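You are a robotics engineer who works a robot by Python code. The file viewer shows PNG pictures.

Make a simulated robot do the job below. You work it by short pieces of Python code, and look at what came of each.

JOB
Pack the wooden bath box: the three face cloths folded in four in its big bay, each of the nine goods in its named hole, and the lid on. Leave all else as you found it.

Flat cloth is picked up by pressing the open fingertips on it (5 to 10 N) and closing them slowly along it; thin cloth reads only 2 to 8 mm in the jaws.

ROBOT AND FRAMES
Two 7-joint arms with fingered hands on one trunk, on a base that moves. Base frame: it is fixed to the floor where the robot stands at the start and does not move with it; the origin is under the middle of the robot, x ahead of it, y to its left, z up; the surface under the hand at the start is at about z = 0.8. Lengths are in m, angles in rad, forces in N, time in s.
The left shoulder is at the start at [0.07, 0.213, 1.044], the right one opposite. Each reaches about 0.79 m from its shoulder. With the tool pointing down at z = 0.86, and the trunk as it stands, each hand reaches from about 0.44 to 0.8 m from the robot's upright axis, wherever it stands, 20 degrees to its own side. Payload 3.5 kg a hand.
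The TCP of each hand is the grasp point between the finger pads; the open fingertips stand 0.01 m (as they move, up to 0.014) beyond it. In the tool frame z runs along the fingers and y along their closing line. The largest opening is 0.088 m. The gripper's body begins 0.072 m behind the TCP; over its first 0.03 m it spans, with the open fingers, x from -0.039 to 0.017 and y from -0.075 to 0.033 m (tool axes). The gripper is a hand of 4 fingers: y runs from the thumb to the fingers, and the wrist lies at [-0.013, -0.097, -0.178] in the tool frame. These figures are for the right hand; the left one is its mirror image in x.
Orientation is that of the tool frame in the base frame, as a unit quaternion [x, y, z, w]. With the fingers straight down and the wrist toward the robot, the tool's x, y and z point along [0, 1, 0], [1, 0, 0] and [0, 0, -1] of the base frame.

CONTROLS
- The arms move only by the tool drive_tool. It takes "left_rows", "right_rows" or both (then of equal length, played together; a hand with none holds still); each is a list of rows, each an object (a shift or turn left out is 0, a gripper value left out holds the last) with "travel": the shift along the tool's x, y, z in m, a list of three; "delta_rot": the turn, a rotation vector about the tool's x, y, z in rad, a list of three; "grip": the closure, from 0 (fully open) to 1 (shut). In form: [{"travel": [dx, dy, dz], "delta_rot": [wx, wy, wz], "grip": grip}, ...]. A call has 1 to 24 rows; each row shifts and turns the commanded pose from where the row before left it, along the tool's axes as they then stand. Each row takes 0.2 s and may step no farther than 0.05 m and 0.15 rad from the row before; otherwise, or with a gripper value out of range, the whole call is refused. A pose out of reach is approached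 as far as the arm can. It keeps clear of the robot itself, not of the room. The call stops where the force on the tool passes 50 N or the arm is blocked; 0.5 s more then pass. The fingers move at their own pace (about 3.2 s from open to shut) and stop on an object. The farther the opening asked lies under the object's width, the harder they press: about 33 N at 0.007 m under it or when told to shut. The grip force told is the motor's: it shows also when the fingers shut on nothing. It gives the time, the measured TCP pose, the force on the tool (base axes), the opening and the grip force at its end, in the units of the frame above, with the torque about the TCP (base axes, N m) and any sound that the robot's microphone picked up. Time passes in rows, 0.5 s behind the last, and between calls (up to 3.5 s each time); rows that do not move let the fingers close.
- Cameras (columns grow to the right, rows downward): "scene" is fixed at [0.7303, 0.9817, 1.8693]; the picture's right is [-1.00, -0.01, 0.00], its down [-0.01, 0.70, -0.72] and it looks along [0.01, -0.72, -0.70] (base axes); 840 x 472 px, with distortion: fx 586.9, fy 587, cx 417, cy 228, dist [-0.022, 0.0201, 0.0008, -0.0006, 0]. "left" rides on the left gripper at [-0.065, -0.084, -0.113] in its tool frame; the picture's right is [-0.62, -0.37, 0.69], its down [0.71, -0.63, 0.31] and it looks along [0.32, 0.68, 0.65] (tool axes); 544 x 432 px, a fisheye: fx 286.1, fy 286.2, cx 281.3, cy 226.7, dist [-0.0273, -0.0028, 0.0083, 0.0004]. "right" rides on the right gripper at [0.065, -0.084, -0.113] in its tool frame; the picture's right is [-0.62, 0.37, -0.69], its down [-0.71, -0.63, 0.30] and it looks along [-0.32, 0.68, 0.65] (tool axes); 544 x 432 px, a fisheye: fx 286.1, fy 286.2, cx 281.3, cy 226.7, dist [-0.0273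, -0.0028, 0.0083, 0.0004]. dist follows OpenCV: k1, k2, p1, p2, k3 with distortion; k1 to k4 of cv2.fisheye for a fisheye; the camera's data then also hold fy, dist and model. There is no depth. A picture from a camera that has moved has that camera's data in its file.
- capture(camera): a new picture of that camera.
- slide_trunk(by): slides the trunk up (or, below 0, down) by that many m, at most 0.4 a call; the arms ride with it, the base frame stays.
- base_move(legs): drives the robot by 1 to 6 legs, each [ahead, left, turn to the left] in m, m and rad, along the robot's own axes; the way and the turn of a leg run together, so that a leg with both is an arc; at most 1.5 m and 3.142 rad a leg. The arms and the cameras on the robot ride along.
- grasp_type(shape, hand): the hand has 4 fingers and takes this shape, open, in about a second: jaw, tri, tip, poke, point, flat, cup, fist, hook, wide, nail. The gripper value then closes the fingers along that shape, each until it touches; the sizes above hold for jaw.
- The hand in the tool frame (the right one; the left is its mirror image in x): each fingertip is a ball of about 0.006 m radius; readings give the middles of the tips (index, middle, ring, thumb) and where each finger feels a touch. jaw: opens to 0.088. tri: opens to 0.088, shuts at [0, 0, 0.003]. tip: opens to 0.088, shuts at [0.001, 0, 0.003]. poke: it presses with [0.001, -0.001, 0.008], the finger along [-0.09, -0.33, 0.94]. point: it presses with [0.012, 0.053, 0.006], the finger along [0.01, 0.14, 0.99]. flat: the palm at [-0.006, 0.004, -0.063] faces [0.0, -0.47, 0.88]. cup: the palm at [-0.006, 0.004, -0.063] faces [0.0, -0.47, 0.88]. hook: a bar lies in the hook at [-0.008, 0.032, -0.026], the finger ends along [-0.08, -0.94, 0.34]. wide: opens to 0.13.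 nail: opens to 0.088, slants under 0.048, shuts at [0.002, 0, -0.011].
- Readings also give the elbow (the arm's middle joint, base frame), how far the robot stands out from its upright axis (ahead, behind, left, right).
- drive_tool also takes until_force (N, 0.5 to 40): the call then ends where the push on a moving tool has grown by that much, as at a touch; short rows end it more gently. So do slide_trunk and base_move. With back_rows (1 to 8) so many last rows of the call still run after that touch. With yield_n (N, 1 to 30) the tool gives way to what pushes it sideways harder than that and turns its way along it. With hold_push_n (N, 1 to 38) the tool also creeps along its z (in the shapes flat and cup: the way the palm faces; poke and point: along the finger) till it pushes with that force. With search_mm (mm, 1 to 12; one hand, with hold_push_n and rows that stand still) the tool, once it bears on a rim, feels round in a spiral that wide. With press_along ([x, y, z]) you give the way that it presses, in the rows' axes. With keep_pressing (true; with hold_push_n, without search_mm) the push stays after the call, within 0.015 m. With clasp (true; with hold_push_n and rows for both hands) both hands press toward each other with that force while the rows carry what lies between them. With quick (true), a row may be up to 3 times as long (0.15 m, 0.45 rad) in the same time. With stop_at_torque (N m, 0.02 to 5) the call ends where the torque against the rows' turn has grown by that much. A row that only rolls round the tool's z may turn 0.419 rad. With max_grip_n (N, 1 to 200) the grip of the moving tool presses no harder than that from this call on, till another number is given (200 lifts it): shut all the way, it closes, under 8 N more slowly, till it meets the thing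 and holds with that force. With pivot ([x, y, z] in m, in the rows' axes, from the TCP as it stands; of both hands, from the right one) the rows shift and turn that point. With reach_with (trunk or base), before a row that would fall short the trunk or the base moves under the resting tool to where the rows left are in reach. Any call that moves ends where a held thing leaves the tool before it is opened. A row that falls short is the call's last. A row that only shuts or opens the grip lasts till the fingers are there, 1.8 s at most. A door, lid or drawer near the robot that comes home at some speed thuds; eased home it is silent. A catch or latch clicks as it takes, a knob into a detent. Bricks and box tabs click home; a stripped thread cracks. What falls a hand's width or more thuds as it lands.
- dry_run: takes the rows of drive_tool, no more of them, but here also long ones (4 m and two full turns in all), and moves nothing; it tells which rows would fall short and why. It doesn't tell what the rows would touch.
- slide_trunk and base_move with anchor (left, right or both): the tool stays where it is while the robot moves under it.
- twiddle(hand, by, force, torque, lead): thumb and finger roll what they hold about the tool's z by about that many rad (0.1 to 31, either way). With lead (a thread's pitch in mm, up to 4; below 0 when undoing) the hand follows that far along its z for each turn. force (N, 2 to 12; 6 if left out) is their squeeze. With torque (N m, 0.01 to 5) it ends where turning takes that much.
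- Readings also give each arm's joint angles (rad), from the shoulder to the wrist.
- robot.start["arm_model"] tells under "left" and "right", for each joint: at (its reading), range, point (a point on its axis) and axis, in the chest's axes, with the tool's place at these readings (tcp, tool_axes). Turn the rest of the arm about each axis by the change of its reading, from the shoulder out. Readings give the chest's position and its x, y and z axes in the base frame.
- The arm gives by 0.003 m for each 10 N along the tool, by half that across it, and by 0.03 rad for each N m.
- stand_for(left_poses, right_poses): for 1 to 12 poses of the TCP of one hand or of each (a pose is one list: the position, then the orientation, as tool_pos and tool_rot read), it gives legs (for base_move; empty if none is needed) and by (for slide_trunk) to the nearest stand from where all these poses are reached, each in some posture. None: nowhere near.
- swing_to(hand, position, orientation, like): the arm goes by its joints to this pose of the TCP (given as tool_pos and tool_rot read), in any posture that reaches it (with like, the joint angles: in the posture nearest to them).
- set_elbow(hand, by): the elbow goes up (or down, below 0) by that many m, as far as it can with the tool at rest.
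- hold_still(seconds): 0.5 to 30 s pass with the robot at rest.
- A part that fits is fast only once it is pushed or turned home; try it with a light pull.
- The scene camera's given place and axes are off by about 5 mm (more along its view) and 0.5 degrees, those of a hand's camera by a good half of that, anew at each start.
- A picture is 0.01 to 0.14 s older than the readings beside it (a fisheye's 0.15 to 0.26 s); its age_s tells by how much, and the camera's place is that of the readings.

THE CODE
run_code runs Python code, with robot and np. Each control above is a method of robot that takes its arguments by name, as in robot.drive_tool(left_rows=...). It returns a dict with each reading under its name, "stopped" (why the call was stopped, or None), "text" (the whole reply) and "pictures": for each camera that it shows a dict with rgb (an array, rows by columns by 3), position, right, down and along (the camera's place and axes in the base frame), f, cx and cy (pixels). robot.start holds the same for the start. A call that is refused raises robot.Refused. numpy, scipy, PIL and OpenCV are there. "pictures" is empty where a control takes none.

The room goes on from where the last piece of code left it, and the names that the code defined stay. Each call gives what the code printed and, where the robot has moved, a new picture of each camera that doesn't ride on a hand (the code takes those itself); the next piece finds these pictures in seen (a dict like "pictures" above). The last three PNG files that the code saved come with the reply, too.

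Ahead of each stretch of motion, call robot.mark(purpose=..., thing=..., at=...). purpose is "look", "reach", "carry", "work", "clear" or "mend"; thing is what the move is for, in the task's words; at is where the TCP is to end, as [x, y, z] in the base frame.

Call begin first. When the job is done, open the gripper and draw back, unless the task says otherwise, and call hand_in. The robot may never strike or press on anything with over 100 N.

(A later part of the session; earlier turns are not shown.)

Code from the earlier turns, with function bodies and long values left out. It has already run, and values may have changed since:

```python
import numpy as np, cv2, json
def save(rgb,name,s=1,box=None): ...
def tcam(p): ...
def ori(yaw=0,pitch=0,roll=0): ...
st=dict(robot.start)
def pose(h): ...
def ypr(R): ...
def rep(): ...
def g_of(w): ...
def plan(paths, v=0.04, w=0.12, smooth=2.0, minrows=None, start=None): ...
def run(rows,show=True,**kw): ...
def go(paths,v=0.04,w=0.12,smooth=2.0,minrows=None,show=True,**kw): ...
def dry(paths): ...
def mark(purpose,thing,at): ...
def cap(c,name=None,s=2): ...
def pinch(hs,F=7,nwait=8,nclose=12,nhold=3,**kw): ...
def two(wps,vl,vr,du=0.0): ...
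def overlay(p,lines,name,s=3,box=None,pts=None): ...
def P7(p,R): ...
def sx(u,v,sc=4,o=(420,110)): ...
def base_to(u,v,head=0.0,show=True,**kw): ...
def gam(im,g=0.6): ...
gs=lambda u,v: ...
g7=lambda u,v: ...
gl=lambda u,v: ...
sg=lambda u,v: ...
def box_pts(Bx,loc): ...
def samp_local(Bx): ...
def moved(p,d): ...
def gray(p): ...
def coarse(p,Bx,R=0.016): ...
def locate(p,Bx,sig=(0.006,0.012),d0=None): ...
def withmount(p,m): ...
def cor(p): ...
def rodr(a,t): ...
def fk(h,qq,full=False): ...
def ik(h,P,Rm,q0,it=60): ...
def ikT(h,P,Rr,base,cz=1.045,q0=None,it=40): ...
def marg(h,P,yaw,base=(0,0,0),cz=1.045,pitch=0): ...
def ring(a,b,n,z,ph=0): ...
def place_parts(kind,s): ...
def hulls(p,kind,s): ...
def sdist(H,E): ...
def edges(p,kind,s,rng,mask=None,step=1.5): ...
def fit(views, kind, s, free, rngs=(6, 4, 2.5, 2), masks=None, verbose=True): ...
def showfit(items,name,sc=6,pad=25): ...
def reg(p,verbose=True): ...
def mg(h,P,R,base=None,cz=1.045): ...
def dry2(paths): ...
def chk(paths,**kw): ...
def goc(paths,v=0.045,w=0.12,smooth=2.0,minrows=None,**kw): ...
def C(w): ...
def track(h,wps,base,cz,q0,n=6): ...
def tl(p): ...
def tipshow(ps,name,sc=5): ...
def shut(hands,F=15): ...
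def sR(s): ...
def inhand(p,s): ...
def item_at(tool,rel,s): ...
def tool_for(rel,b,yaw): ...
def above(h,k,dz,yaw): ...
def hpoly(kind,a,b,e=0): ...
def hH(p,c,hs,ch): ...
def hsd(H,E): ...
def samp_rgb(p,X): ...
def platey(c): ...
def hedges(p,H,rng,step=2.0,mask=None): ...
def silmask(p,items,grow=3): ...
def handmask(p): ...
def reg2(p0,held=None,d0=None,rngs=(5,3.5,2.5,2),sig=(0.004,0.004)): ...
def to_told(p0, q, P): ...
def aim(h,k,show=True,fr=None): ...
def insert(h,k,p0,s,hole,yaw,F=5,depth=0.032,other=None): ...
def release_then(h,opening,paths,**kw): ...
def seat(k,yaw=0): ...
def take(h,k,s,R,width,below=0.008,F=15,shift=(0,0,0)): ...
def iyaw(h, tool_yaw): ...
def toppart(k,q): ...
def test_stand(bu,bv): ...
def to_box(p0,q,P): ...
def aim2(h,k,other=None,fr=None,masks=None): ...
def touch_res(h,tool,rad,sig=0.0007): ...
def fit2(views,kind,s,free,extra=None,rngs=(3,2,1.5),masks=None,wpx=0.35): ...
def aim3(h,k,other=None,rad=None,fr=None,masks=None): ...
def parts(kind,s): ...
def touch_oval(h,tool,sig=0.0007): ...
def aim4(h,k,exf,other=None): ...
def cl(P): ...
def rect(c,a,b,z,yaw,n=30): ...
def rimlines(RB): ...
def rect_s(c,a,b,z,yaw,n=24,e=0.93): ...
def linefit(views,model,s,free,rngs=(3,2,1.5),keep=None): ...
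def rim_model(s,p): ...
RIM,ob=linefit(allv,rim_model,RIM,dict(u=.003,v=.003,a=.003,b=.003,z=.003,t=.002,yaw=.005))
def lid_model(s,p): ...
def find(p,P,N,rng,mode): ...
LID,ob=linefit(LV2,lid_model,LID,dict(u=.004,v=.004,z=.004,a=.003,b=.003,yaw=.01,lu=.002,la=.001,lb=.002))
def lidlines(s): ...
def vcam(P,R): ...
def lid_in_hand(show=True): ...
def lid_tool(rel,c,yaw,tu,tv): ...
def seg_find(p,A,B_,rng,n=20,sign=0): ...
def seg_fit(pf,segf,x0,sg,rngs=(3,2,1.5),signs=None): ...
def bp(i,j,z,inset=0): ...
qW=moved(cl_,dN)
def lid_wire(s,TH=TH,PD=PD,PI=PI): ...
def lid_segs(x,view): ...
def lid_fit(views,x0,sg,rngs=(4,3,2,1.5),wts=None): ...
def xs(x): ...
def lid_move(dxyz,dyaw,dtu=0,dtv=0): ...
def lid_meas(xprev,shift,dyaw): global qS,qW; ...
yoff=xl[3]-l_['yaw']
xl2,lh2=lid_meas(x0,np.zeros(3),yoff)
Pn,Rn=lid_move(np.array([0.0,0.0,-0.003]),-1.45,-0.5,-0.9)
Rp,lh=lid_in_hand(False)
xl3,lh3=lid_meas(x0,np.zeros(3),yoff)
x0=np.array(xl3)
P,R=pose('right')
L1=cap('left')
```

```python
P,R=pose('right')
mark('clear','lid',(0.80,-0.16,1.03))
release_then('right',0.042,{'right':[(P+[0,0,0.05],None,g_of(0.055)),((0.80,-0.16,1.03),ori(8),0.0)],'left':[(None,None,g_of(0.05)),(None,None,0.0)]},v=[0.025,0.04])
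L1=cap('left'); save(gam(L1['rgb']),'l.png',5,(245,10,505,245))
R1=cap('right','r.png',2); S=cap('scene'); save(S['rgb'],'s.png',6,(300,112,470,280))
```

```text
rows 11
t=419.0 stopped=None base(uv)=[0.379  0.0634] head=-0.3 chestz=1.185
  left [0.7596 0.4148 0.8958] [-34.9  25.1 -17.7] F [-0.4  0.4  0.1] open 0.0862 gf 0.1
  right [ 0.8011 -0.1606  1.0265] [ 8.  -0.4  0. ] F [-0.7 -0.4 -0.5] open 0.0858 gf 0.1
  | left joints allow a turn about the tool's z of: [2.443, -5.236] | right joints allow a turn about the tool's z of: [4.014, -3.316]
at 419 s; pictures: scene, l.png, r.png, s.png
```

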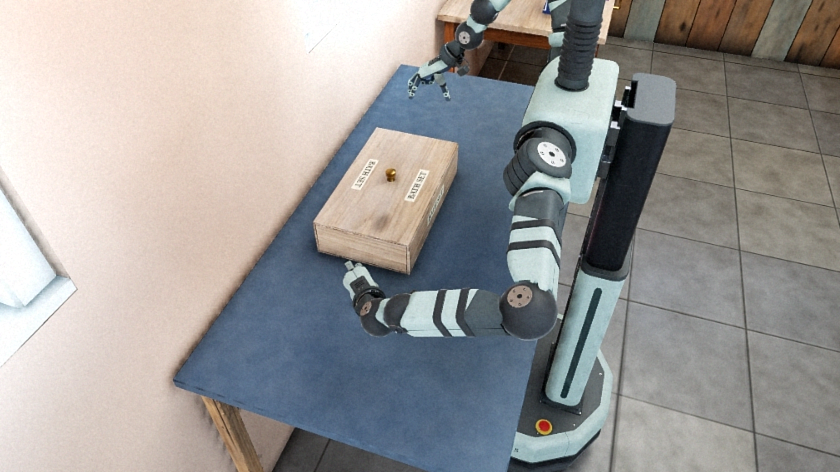

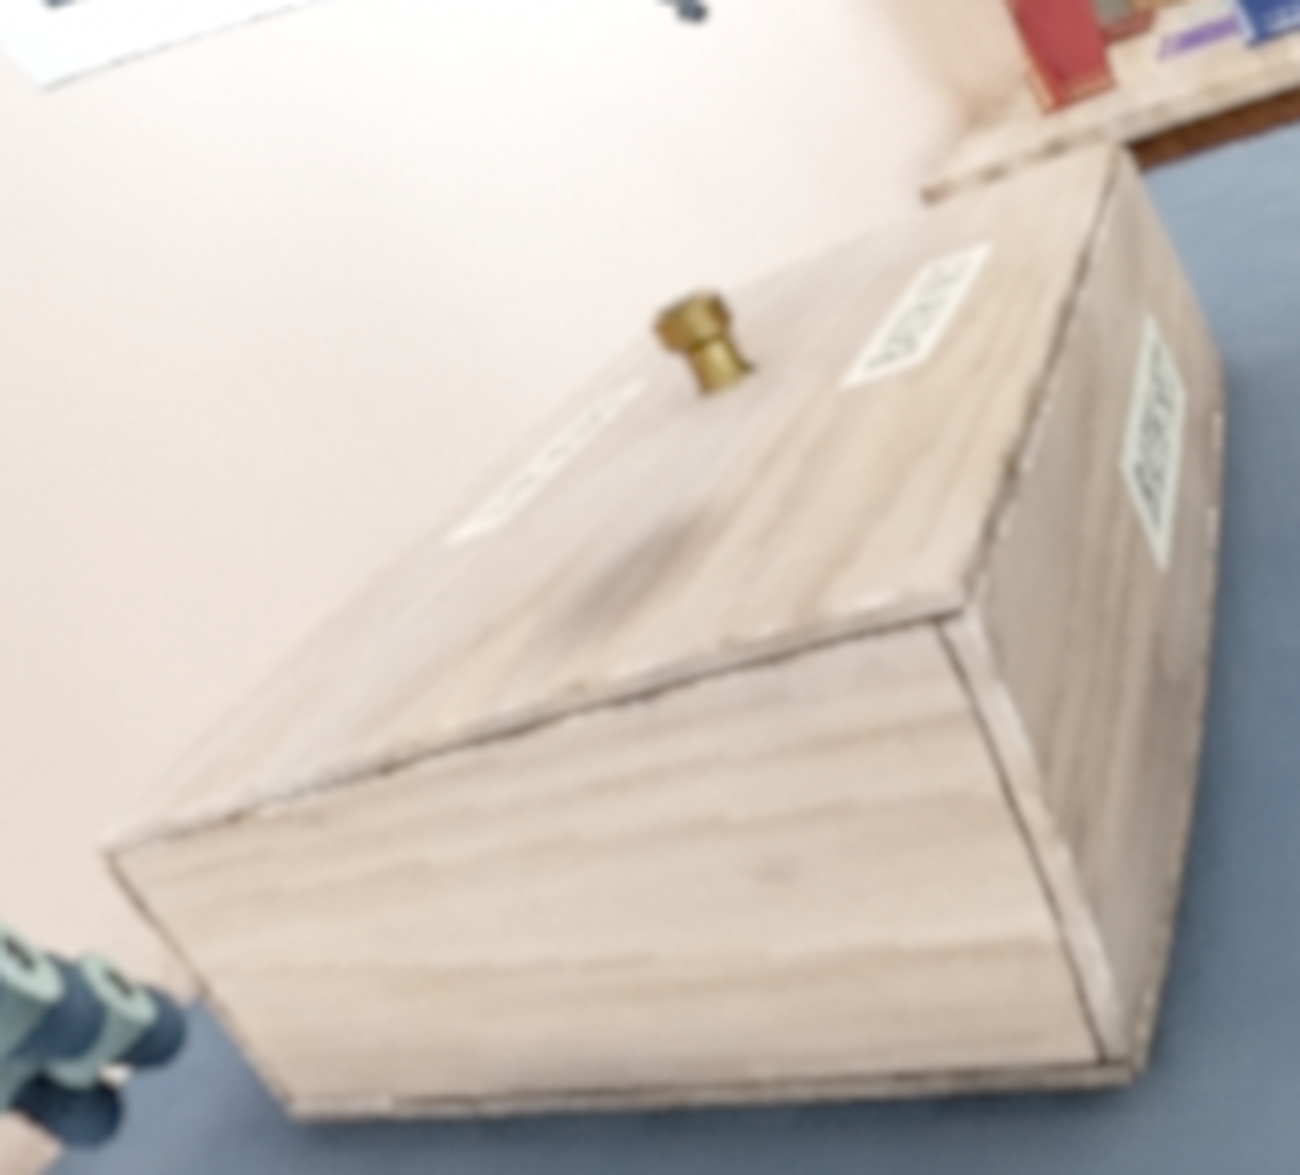

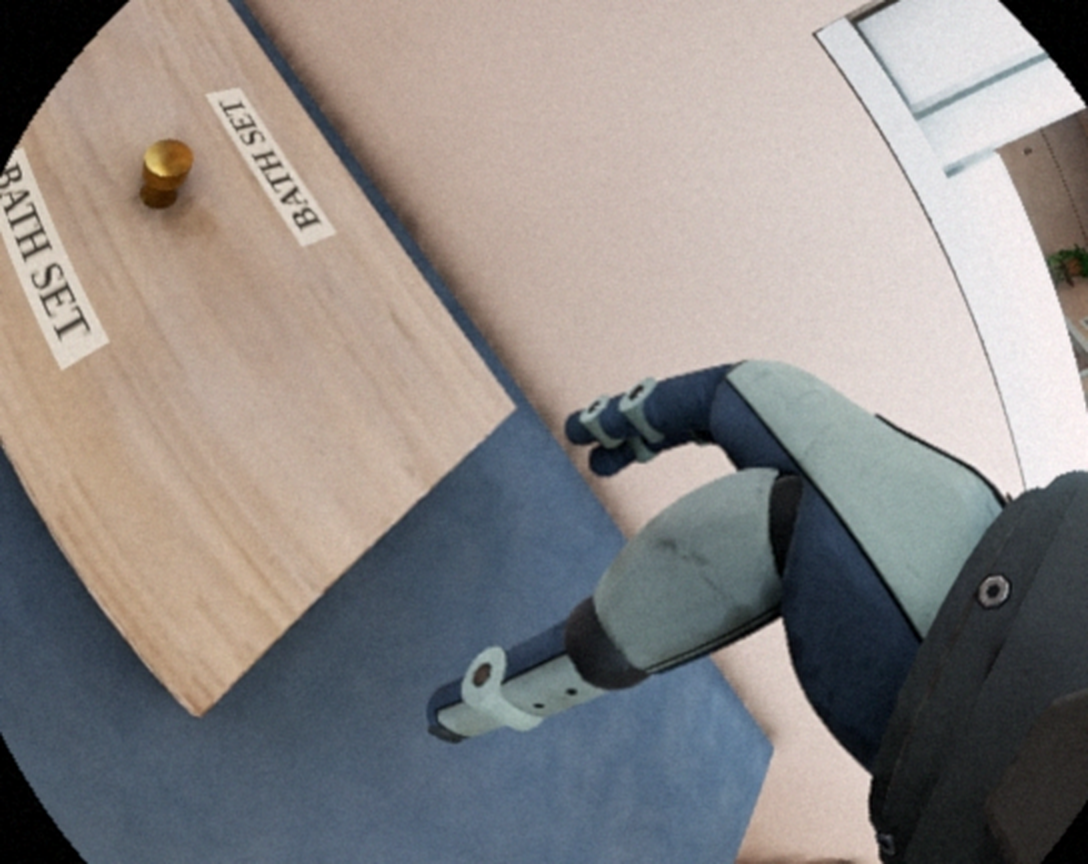

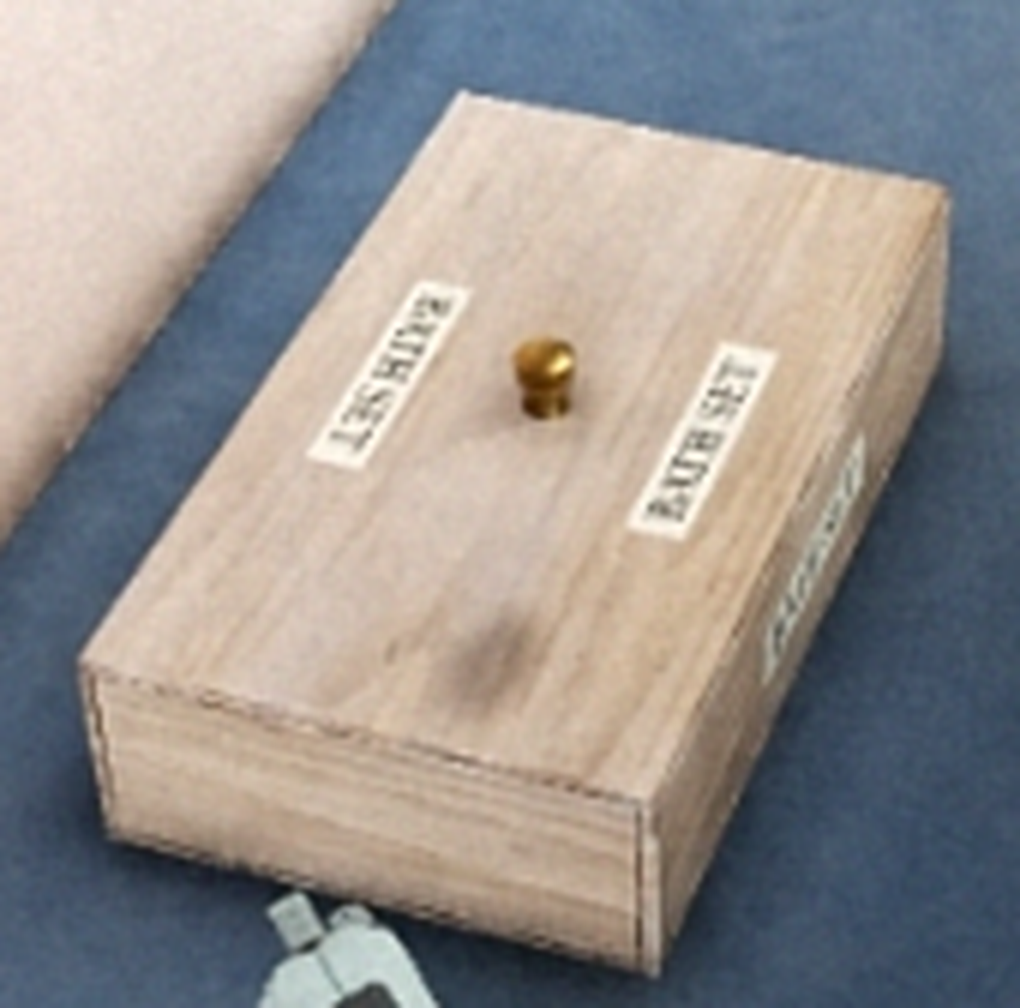

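```python
s,ob=linefit([cor(R1)],lid_model,dict(LID,u=RIM['u'],v=RIM['v'],z=0.902,yaw=RIM['yaw'],tu=0,tv=0),dict(u=.005,v=.005,z=.005,yaw=.01,tu=.01,tv=.01),rngs=(6,4,3,2,1.5))
for h in('left','right'):
    P,R=pose(h); W=P+R.apply(np.array(st[h+'_fingertips']))
    d=np.maximum(np.abs(W-[RIM['u'],RIM['v'],0.85])-[RIM['a'],RIM['b'],0.053],0); print(h,'nearest fingertip to box',np.linalg.norm(d,axis=1).min().round(3))
```

```text
{'u': 0.8341, 'v': 0.0628, 'z': 0.9029, 'a': 0.1209, 'b': 0.2093, 'yaw': -0.14, 'lu': 0.0718, 'la': 0.0134, 'lb': 0.0654, 'tu': 0.38, 'tv': 0.09} n 121 inl 121 med 0.15
left nearest fingertip to box 0.109
right nearest fingertip to box 0.121
at 419 s; pictures: none, as the robot has not moved
```

Request:
hand_in()

```text
Handed in.
```

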